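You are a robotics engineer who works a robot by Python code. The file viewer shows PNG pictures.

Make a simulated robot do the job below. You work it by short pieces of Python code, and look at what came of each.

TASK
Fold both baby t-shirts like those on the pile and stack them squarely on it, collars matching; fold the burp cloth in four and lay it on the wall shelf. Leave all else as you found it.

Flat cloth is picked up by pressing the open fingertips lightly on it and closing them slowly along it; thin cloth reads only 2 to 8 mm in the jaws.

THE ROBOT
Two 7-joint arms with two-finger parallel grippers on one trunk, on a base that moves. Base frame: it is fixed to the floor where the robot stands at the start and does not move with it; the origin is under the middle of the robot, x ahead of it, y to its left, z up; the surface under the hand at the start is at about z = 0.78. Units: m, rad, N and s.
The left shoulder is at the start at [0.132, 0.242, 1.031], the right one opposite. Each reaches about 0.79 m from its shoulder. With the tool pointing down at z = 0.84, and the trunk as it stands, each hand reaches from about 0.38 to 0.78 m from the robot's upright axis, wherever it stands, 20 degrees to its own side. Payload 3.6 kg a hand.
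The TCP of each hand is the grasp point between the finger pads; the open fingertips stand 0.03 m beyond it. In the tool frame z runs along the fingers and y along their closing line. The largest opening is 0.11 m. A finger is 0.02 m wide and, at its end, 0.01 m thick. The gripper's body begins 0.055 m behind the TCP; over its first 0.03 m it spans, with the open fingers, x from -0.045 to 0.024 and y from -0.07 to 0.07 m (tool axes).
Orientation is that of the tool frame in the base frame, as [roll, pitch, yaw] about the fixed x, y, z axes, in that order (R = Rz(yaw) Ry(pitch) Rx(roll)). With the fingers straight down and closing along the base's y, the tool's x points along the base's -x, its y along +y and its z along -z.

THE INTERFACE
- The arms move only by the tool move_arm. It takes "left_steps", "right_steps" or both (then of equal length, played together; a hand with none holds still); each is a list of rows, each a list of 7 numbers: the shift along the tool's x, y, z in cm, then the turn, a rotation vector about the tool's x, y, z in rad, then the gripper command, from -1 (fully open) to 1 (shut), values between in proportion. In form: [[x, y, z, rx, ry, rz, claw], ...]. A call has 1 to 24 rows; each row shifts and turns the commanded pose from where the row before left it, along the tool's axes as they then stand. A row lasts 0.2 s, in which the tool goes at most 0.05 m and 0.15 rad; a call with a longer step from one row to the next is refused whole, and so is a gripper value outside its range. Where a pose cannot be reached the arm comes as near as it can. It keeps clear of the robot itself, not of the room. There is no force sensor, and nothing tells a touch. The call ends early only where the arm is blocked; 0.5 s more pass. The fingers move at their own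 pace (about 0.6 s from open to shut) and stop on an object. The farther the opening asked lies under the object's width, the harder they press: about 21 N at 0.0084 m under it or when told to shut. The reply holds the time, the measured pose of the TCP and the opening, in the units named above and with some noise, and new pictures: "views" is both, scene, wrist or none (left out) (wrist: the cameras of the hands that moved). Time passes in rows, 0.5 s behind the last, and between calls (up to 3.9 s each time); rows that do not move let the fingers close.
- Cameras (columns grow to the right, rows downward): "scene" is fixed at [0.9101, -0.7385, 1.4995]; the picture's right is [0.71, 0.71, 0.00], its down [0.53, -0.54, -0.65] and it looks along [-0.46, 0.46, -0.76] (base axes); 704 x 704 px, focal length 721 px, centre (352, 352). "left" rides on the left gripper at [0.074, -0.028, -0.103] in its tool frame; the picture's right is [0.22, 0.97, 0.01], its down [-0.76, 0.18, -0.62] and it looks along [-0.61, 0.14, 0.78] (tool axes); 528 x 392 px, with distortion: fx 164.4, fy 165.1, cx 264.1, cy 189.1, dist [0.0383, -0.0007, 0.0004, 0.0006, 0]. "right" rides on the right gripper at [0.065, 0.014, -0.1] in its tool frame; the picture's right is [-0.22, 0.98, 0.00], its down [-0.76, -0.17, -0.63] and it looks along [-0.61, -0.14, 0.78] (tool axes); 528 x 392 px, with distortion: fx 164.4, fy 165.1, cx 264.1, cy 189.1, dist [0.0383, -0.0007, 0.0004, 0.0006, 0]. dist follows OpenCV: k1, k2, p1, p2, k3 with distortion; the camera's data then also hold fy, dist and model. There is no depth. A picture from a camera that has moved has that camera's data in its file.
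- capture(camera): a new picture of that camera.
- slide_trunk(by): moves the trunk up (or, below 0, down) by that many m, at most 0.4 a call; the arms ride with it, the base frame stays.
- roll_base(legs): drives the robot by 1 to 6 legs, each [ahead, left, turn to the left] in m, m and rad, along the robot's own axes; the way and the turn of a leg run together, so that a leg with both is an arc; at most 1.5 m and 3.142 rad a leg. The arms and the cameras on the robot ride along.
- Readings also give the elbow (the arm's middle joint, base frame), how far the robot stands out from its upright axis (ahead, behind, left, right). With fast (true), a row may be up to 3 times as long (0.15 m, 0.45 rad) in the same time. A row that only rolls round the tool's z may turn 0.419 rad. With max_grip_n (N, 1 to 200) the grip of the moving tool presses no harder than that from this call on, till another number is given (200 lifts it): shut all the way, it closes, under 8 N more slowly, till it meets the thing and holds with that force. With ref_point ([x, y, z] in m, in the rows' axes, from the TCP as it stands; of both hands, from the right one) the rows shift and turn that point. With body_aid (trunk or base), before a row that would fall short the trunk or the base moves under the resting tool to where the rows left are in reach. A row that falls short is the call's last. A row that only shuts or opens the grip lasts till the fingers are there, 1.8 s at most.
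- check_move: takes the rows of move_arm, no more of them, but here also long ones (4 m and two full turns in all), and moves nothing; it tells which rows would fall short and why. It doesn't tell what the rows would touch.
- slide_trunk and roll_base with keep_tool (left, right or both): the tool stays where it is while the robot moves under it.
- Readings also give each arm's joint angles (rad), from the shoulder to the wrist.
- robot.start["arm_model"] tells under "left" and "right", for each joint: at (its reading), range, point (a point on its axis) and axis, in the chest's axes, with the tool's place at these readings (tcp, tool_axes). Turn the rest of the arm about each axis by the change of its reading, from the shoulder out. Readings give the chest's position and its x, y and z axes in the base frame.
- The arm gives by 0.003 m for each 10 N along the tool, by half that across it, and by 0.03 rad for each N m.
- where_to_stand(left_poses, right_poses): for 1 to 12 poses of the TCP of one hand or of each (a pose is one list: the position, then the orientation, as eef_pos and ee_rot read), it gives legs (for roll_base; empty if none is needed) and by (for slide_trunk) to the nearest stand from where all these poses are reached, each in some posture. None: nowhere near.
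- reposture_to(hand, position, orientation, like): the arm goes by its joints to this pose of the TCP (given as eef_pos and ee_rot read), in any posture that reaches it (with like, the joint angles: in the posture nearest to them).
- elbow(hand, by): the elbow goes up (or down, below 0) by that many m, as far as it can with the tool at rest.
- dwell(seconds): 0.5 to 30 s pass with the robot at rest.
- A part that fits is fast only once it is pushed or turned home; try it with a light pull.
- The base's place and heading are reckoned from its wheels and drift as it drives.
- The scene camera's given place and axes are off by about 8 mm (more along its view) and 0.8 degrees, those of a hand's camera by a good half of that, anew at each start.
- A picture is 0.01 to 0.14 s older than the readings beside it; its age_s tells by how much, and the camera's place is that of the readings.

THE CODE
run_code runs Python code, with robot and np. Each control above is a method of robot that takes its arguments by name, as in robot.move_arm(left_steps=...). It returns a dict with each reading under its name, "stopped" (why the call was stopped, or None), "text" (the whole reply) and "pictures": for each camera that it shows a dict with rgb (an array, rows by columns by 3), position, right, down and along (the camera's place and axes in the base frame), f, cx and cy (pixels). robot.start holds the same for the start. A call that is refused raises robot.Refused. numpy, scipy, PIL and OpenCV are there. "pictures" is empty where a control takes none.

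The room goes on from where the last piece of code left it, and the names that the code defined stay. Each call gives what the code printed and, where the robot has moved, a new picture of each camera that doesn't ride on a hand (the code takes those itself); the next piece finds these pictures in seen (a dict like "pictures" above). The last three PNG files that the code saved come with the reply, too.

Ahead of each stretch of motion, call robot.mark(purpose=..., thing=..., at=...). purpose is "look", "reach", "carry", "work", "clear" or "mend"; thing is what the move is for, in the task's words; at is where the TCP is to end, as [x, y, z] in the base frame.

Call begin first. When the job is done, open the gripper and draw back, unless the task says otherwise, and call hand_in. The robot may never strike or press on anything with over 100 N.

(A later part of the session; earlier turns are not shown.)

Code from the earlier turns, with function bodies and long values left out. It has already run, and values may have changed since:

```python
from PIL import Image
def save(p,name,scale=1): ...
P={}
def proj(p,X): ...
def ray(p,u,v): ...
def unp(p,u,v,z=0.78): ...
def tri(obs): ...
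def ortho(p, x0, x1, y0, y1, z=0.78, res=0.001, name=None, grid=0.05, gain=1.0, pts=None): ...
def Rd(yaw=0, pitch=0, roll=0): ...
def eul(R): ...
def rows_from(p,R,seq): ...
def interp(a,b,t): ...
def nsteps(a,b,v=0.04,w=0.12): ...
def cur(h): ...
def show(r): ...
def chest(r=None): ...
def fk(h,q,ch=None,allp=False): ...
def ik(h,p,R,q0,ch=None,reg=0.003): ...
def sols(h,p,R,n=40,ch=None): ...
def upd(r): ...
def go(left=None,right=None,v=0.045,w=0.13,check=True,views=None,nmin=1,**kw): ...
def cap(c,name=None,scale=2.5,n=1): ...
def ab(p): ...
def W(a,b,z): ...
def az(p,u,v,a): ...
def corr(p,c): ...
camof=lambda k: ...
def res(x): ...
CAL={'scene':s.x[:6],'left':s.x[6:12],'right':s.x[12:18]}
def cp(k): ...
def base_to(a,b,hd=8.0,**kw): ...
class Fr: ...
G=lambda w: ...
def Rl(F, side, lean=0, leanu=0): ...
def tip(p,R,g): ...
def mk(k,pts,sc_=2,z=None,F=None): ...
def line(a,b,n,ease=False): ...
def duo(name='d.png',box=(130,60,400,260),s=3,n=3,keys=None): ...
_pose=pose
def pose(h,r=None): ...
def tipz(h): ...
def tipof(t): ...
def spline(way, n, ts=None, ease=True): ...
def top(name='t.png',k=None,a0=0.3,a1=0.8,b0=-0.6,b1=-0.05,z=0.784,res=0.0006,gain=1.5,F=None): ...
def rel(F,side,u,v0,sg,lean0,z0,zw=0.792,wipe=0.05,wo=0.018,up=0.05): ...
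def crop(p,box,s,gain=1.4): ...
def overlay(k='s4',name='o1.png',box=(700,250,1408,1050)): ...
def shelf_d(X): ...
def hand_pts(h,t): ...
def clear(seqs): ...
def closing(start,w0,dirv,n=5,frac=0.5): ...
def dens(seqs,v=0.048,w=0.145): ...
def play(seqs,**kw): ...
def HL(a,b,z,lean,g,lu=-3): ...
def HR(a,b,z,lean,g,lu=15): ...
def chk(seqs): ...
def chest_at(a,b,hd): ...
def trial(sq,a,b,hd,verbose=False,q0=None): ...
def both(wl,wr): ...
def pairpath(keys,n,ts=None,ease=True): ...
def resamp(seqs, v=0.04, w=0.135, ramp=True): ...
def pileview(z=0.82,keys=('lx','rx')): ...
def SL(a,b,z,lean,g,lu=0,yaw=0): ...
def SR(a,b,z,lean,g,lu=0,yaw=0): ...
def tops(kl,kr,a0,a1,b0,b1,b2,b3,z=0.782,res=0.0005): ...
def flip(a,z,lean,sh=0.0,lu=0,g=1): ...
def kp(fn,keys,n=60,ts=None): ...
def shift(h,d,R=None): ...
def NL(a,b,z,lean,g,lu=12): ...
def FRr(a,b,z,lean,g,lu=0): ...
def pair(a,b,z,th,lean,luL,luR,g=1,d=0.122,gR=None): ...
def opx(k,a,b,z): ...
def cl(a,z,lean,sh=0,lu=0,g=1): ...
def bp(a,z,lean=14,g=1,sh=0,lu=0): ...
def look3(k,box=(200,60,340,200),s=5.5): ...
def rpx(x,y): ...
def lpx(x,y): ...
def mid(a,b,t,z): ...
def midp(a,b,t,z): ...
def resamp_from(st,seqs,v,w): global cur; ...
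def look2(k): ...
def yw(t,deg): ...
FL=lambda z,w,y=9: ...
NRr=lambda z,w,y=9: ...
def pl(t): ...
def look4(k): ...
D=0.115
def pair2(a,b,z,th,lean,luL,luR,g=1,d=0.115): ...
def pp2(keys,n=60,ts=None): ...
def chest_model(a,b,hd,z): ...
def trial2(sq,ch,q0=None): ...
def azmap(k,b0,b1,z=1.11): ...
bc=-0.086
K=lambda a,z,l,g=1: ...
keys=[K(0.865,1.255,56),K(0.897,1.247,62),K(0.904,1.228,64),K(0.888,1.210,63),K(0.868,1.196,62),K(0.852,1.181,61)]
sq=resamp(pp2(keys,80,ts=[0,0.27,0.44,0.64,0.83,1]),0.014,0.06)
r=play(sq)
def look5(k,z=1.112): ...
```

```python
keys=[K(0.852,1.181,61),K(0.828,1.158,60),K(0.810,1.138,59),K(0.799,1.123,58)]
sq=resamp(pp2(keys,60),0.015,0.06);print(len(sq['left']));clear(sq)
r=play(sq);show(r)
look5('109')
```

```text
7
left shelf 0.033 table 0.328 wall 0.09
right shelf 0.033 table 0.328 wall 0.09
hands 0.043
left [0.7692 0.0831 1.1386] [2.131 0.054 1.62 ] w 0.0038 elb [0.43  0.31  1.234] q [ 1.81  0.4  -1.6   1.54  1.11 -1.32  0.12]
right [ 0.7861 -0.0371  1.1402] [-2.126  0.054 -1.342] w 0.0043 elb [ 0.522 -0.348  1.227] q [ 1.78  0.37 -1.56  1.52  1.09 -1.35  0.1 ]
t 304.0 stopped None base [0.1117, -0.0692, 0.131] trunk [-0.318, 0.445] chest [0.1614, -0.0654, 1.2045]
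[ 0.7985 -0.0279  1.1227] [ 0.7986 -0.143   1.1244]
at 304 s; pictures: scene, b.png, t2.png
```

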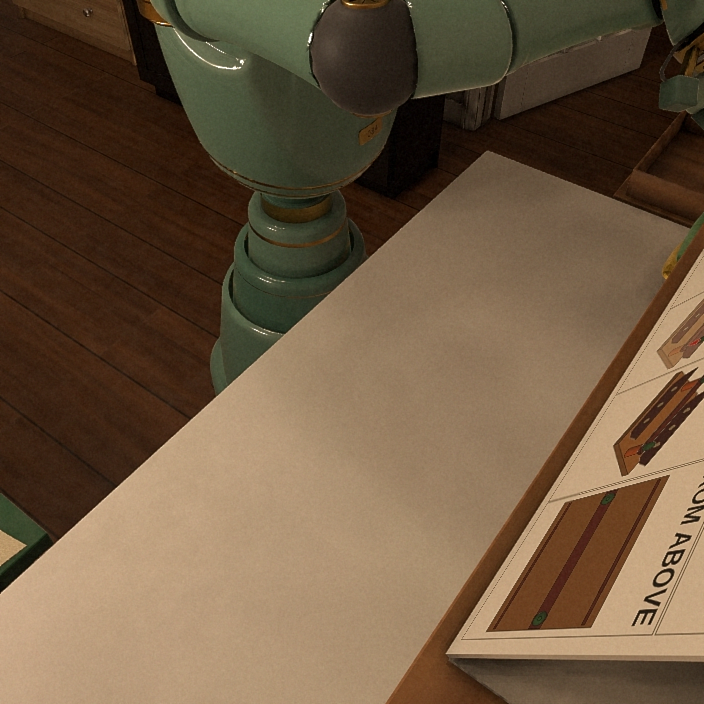

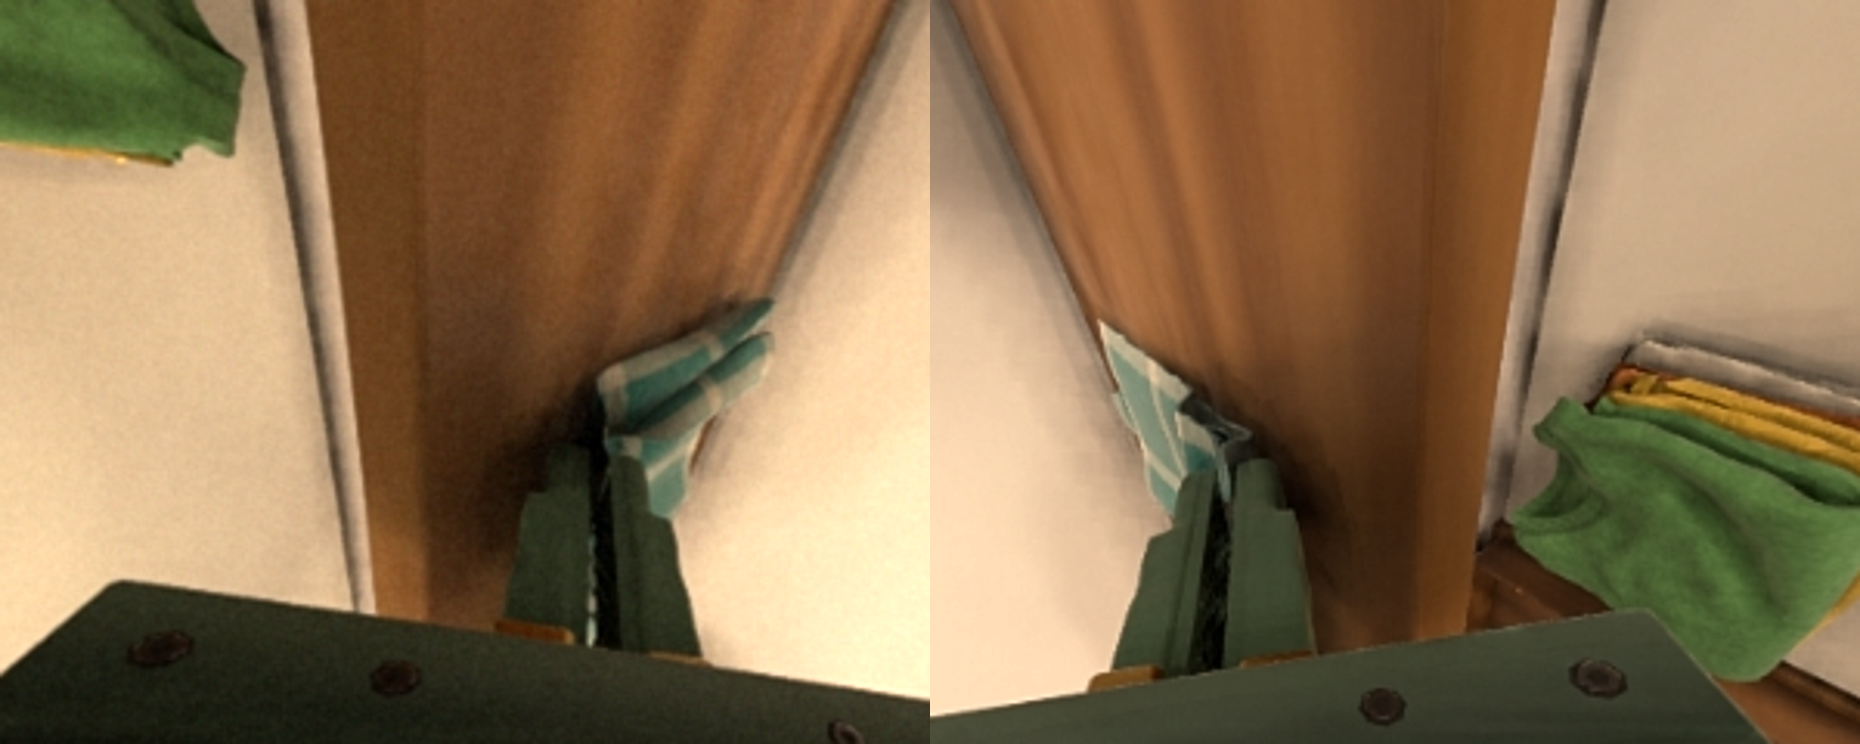

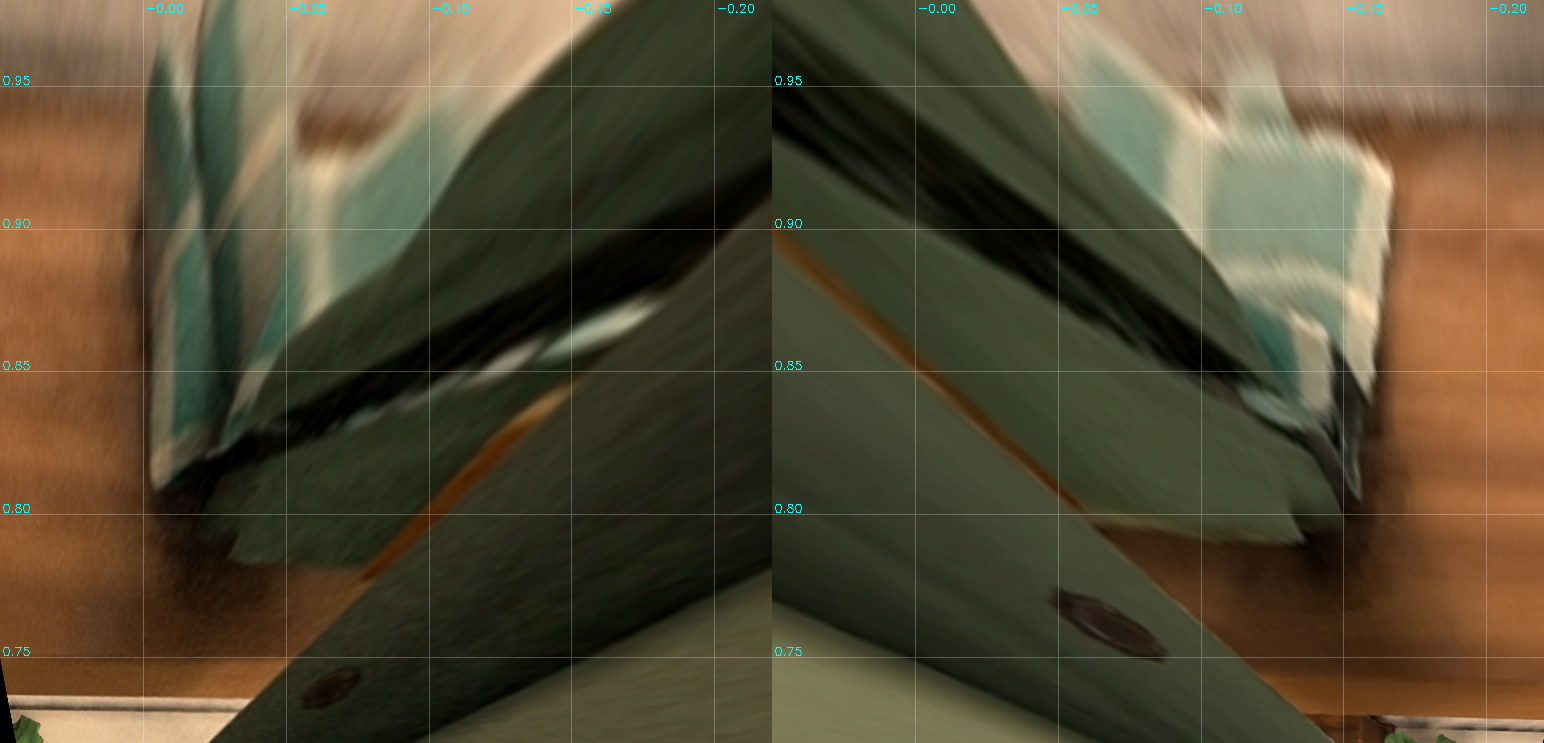

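```python
def KL(a,z,l,w):
    return pair2(a+0.5*w*np.cos(np.radians(l)),bc,z+0.5*w*np.sin(np.radians(l)),90,l,-6,6,G(w),D)
ks=[(0.797,1.122,55,0.012),(0.797,1.122,48,0.020),(0.793,1.122,41,0.028),(0.784,1.122,36,0.037),(0.772,1.122,34,0.047),(0.758,1.123,34,0.057),(0.743,1.127,34,0.064),(0.725,1.14,34,0.068)]
o=[KL(*k) for k in ks];sq=both([x[0] for x in o],[x[1] for x in o]);clear(sq)
robot.mark(purpose='clear',thing='burp cloth',at=[float(x) for x in sq['right'][-1][0]])
r=play(sq);show(r)
look5('110')
```

```text
left shelf 0.054 table 0.338 wall 0.134
right shelf 0.054 table 0.338 wall 0.134
hands 0.043
left [0.7333 0.0778 1.1837] [2.546 0.086 1.653] w 0.0675 elb [0.429 0.288 1.286] q [ 1.98  0.33 -1.54  1.35  1.82 -1.61 -0.06]
right [ 0.7502 -0.0431  1.1828] [-2.55   0.087 -1.374] w 0.0686 elb [ 0.517 -0.327  1.275] q [ 1.93  0.3  -1.47  1.32  1.8  -1.66 -0.06]
t 306.0 stopped None base [0.1117, -0.0692, 0.131] trunk [-0.318, 0.445] chest [0.1613, -0.0653, 1.205]
[ 0.7537 -0.0281  1.159 ] [ 0.7535 -0.144   1.158 ]
at 306 s; pictures: scene, b.png, t2.png
```

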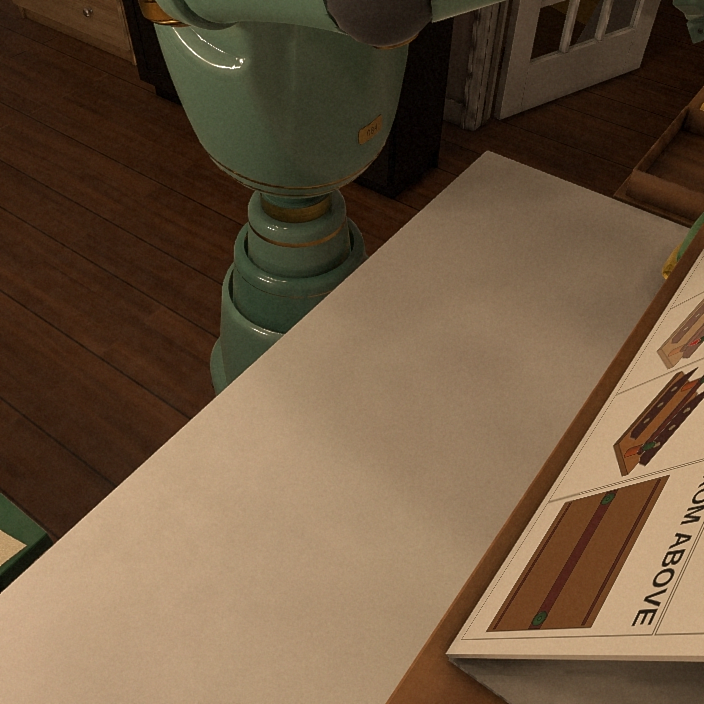

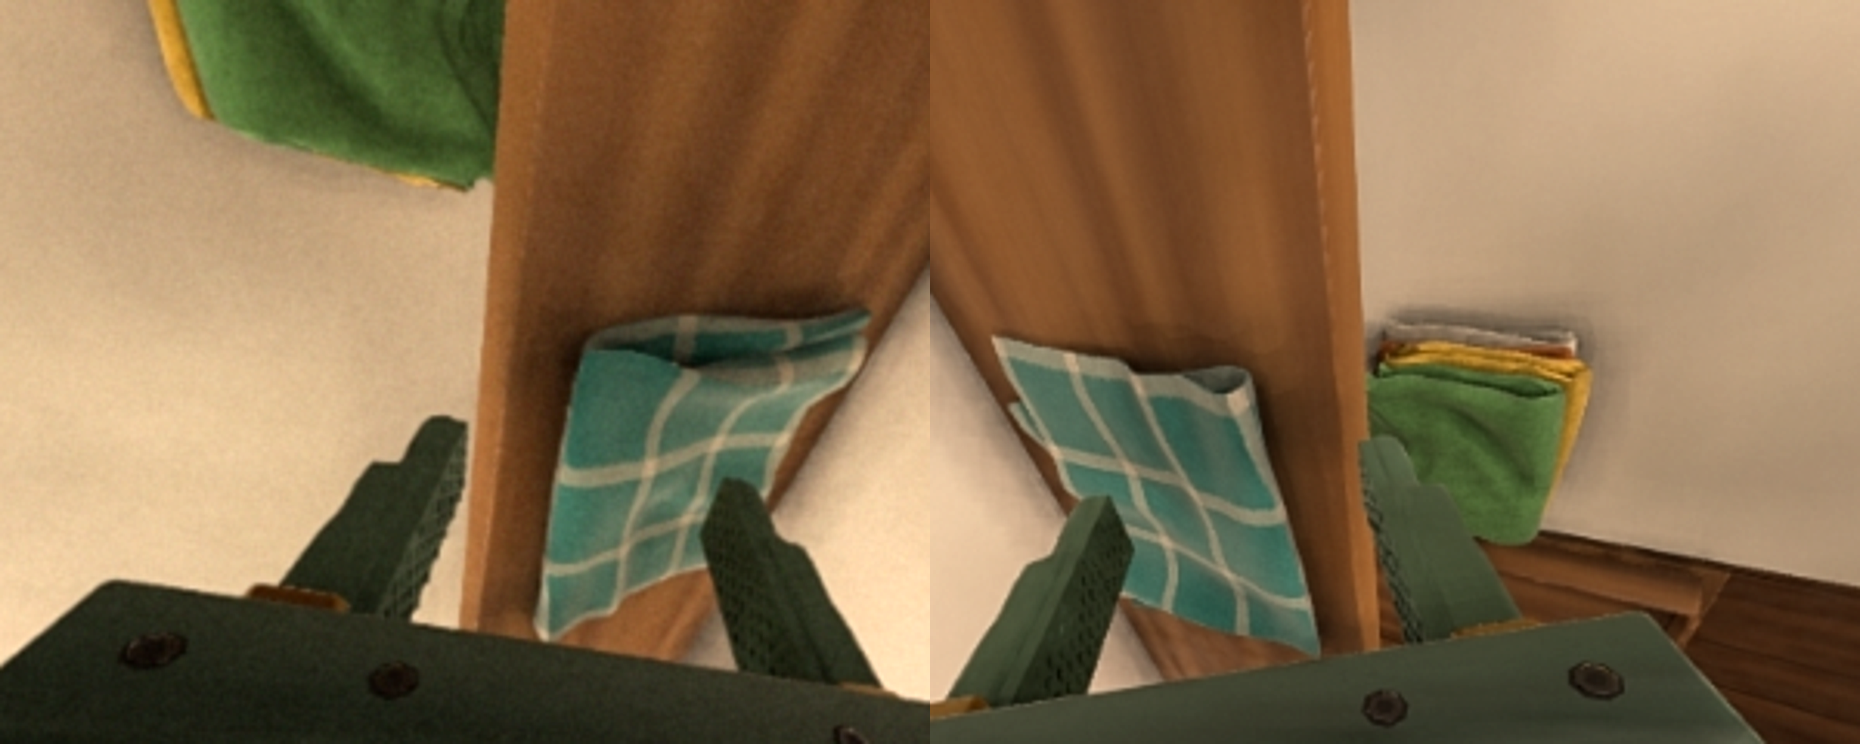

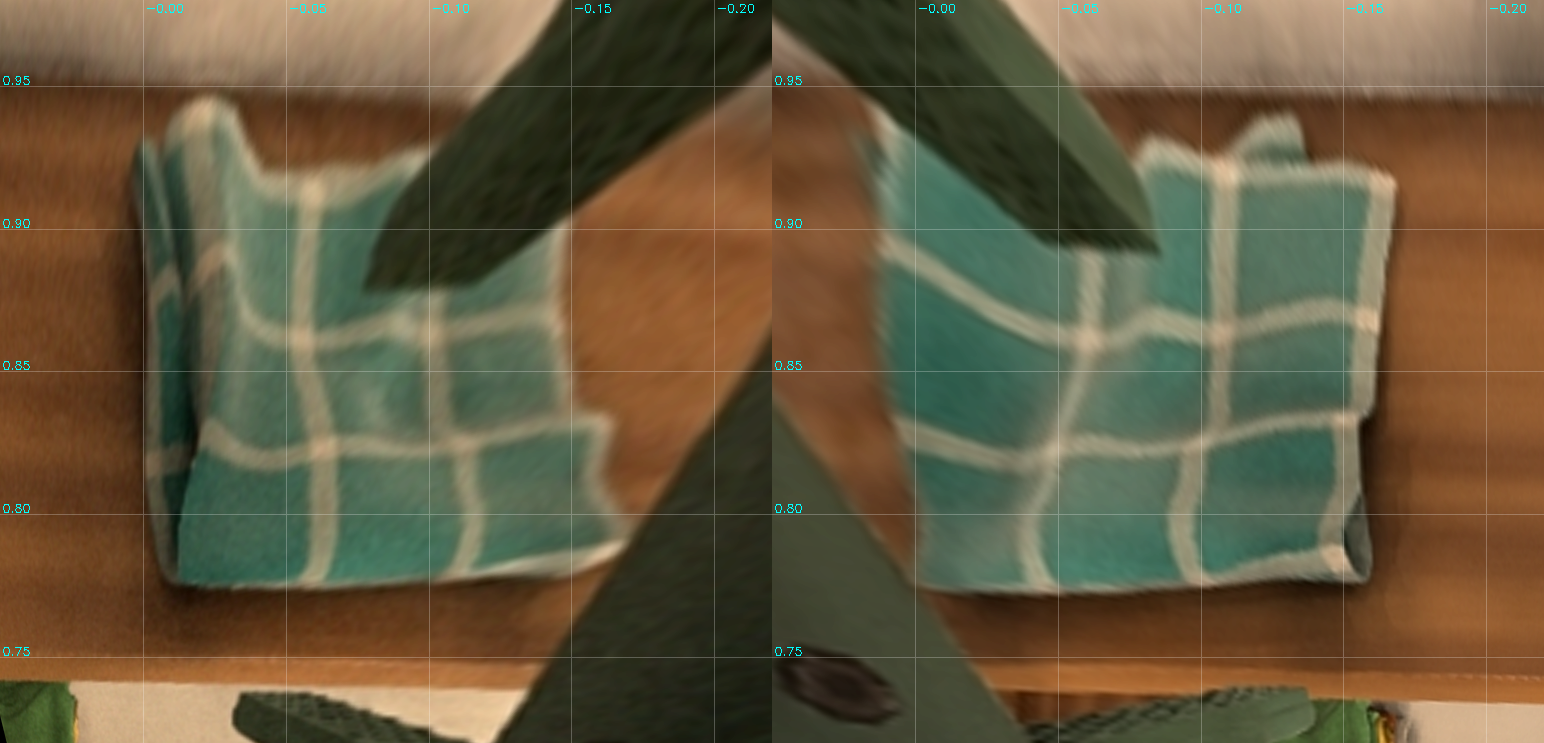

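```python
st=(cur('left'),cur('right'))
en=pair2(0.62,bc,1.20,90,30,-4,4,-1,0.19);md=pair2(0.70,bc,1.19,90,33,-5,5,-0.7,0.14)
ww=[spline([st[i],md[i],en[i]],50,ease=False) for i in (0,1)]
sq=resamp(both(*ww),0.03,0.1);clear(sq)
robot.mark(purpose='clear',thing='burp cloth',at=[float(x) for x in sq['right'][-1][0]])
r=play(sq);show(r)
P['l111']=cap('left',n=4);P['r111']=cap('right',n=4)
Image.fromarray(np.hstack([crop(P['l111'],(60,0,420,240),2.6,1.5),crop(P['r111'],(110,0,470,240),2.6,1.4)])).save('b.png')
Image.fromarray(np.hstack([top(None,h+'111',0.64,0.96,-0.10,0.20,z=0.85,res=0.0004,gain=1.5) for h in 'lr'])).save('t2.png')
```

```text
left shelf 0.135 table 0.418 wall 0.195
right shelf 0.135 table 0.418 wall 0.195
hands 0.048
left [0.5972 0.0953 1.226 ] [2.618 0.066 1.674] w 0.1077 elb [0.371 0.35  1.339] q [ 2.21  0.56 -1.58  1.85  2.14 -1.8   0.29]
right [ 0.6244 -0.0971  1.226 ] [-2.614  0.066 -1.394] w 0.1077 elb [ 0.479 -0.403  1.332] q [ 2.17  0.54 -1.53  1.84  2.13 -1.84  0.3 ]
t 307.8 stopped None base [0.1117, -0.0692, 0.131] trunk [-0.318, 0.445] chest [0.1616, -0.0653, 1.205]
at 308 s; pictures: scene, b.png, t2.png
```

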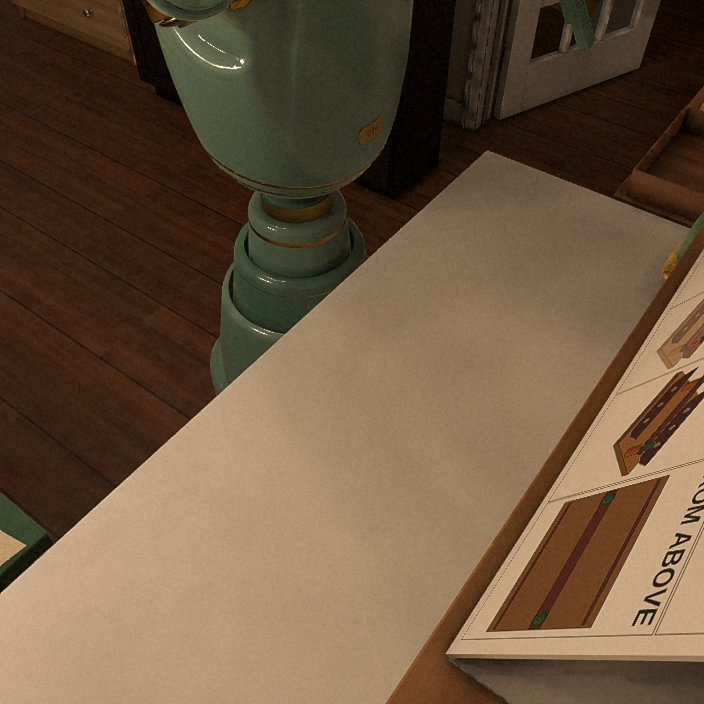

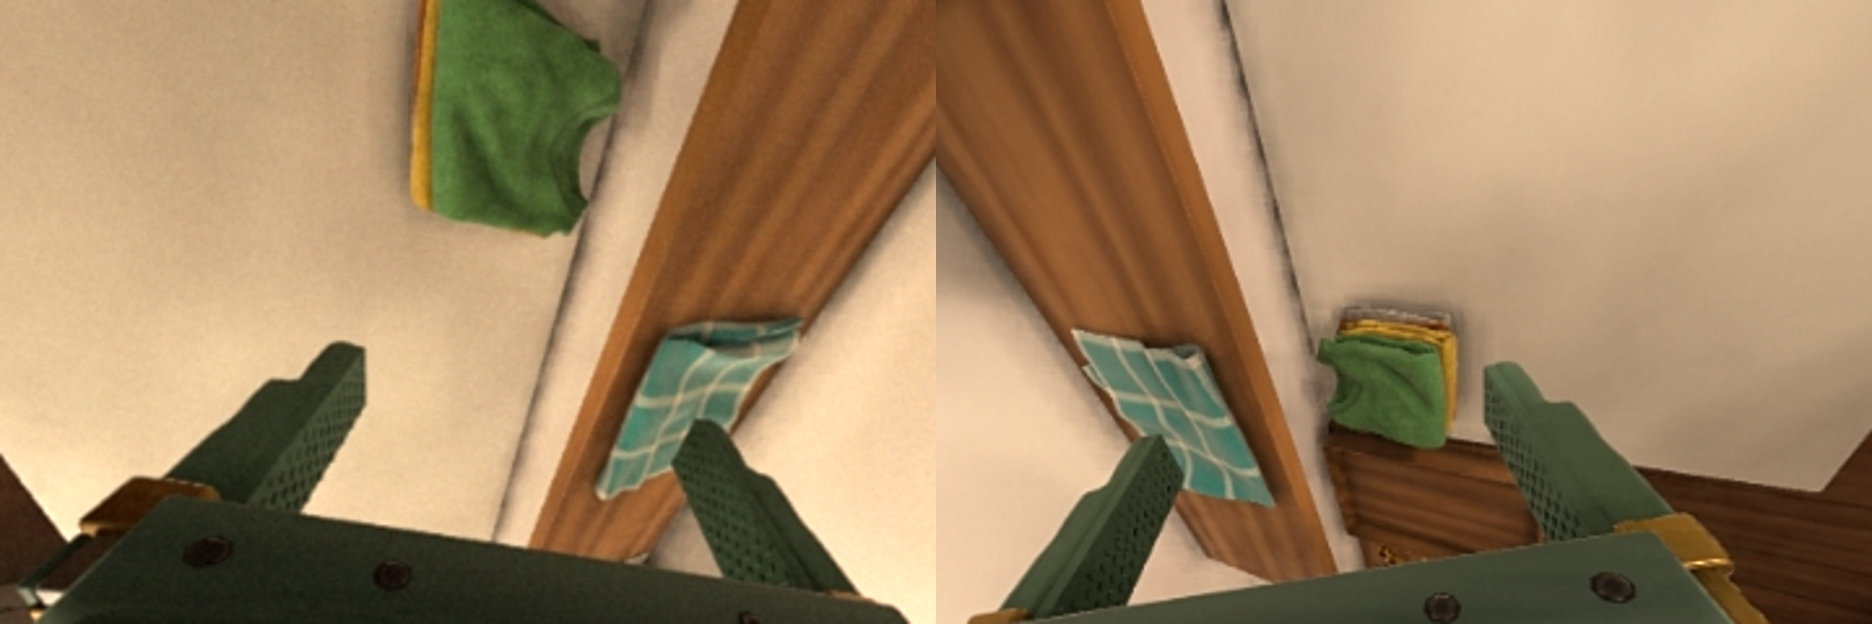

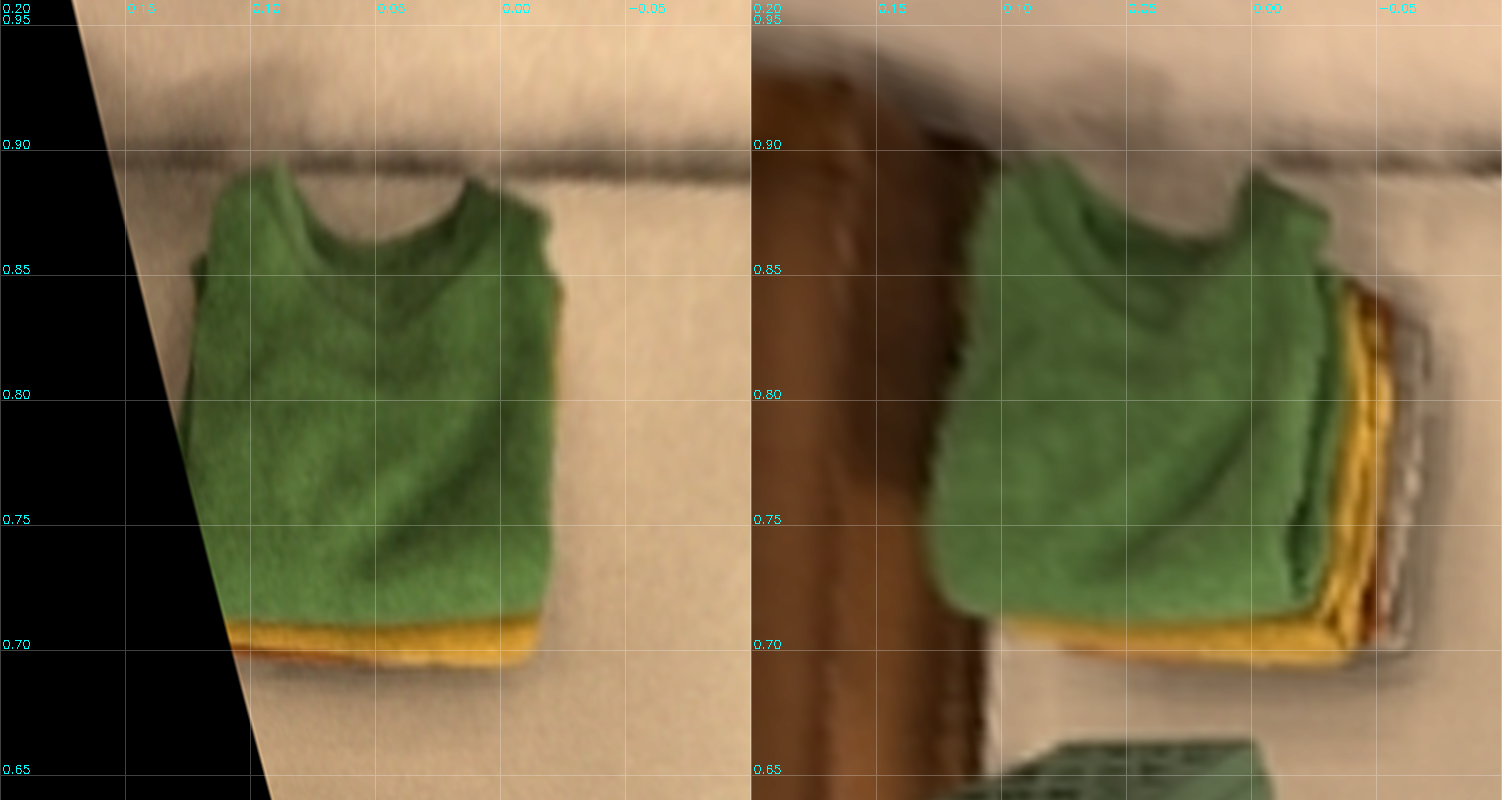

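```python
s_=cap('scene',n=3)
Image.fromarray(np.hstack([crop(robot.start['pictures']['scene'],(0,0,704,704),1.2,1.3),crop(s_,(0,0,704,704),1.2,1.3)])).save('a.png')
P['l112']=cap('left',n=3);P['r112']=cap('right',n=3)
Image.fromarray(np.hstack([top(None,h+'112',0.72,0.98,-0.22,0.05,z=1.115,res=0.0004,gain=1.5) for h in 'lr'])).save('t2.png')
```

```text
at 308 s; pictures: a.png, t2.png
```

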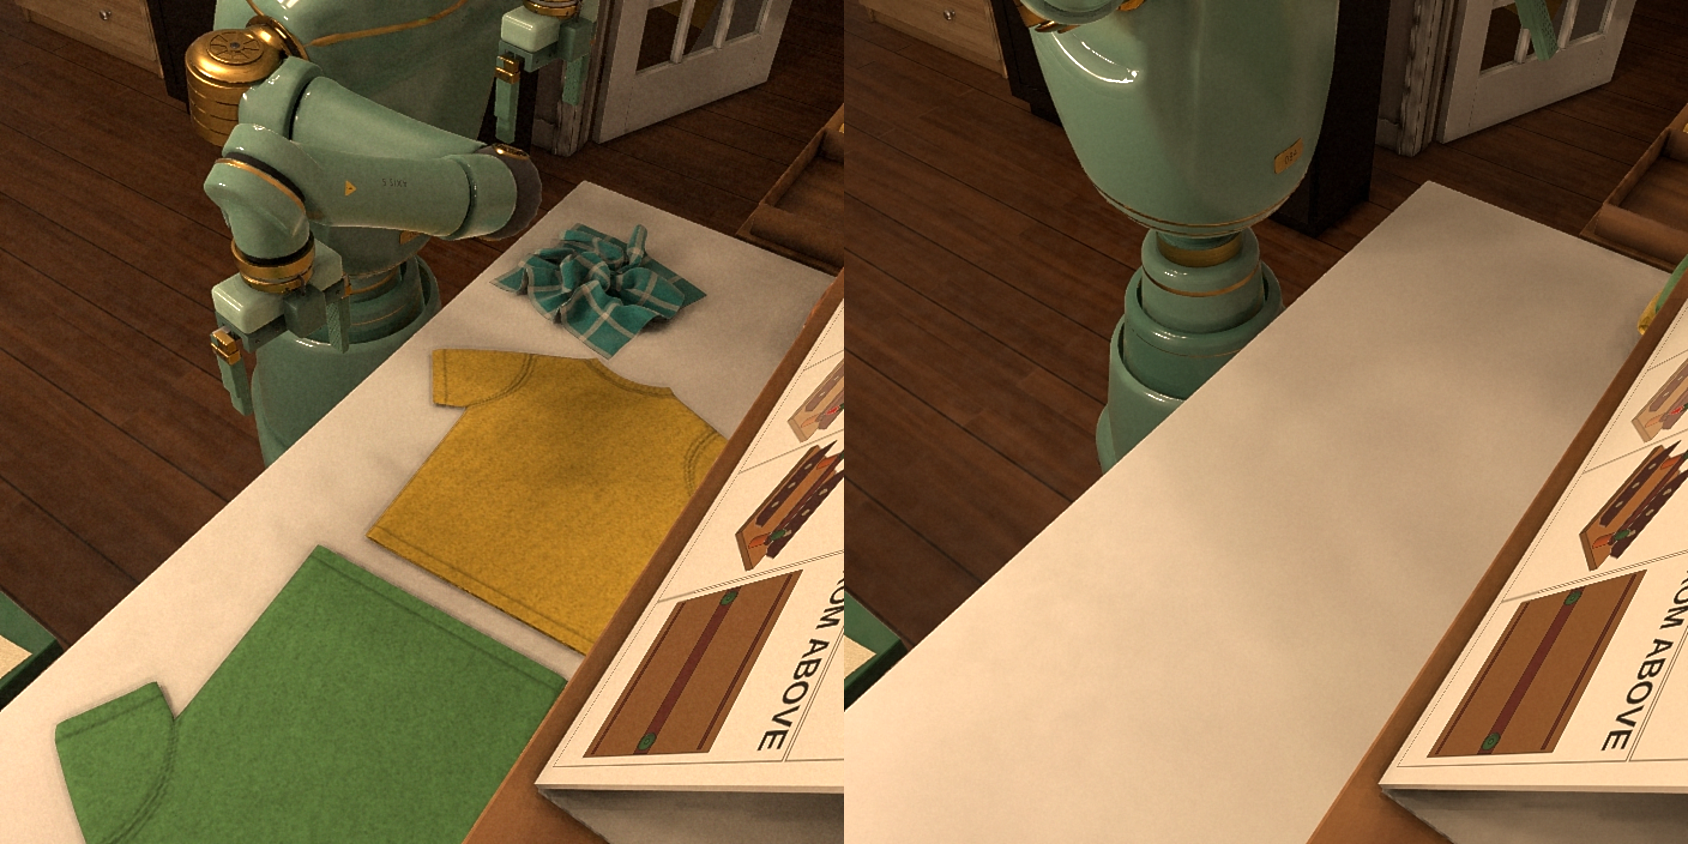

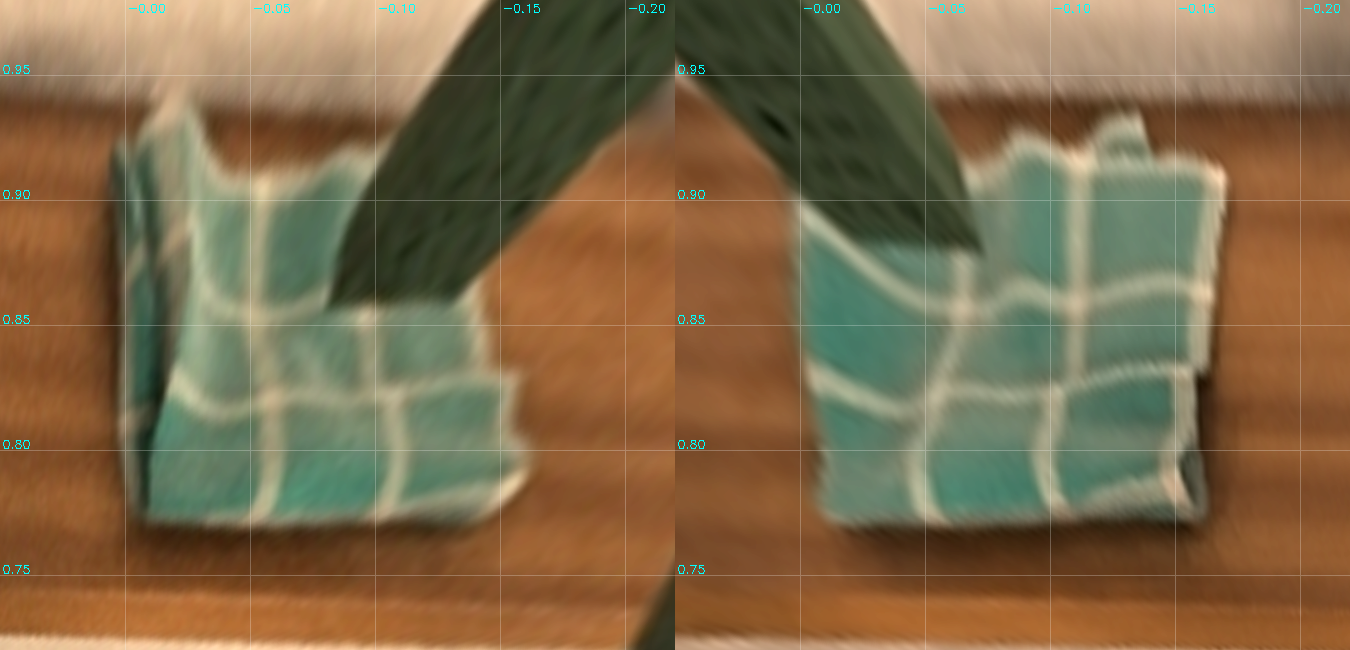

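Request:
hand_in()

```text
Handed in.
```

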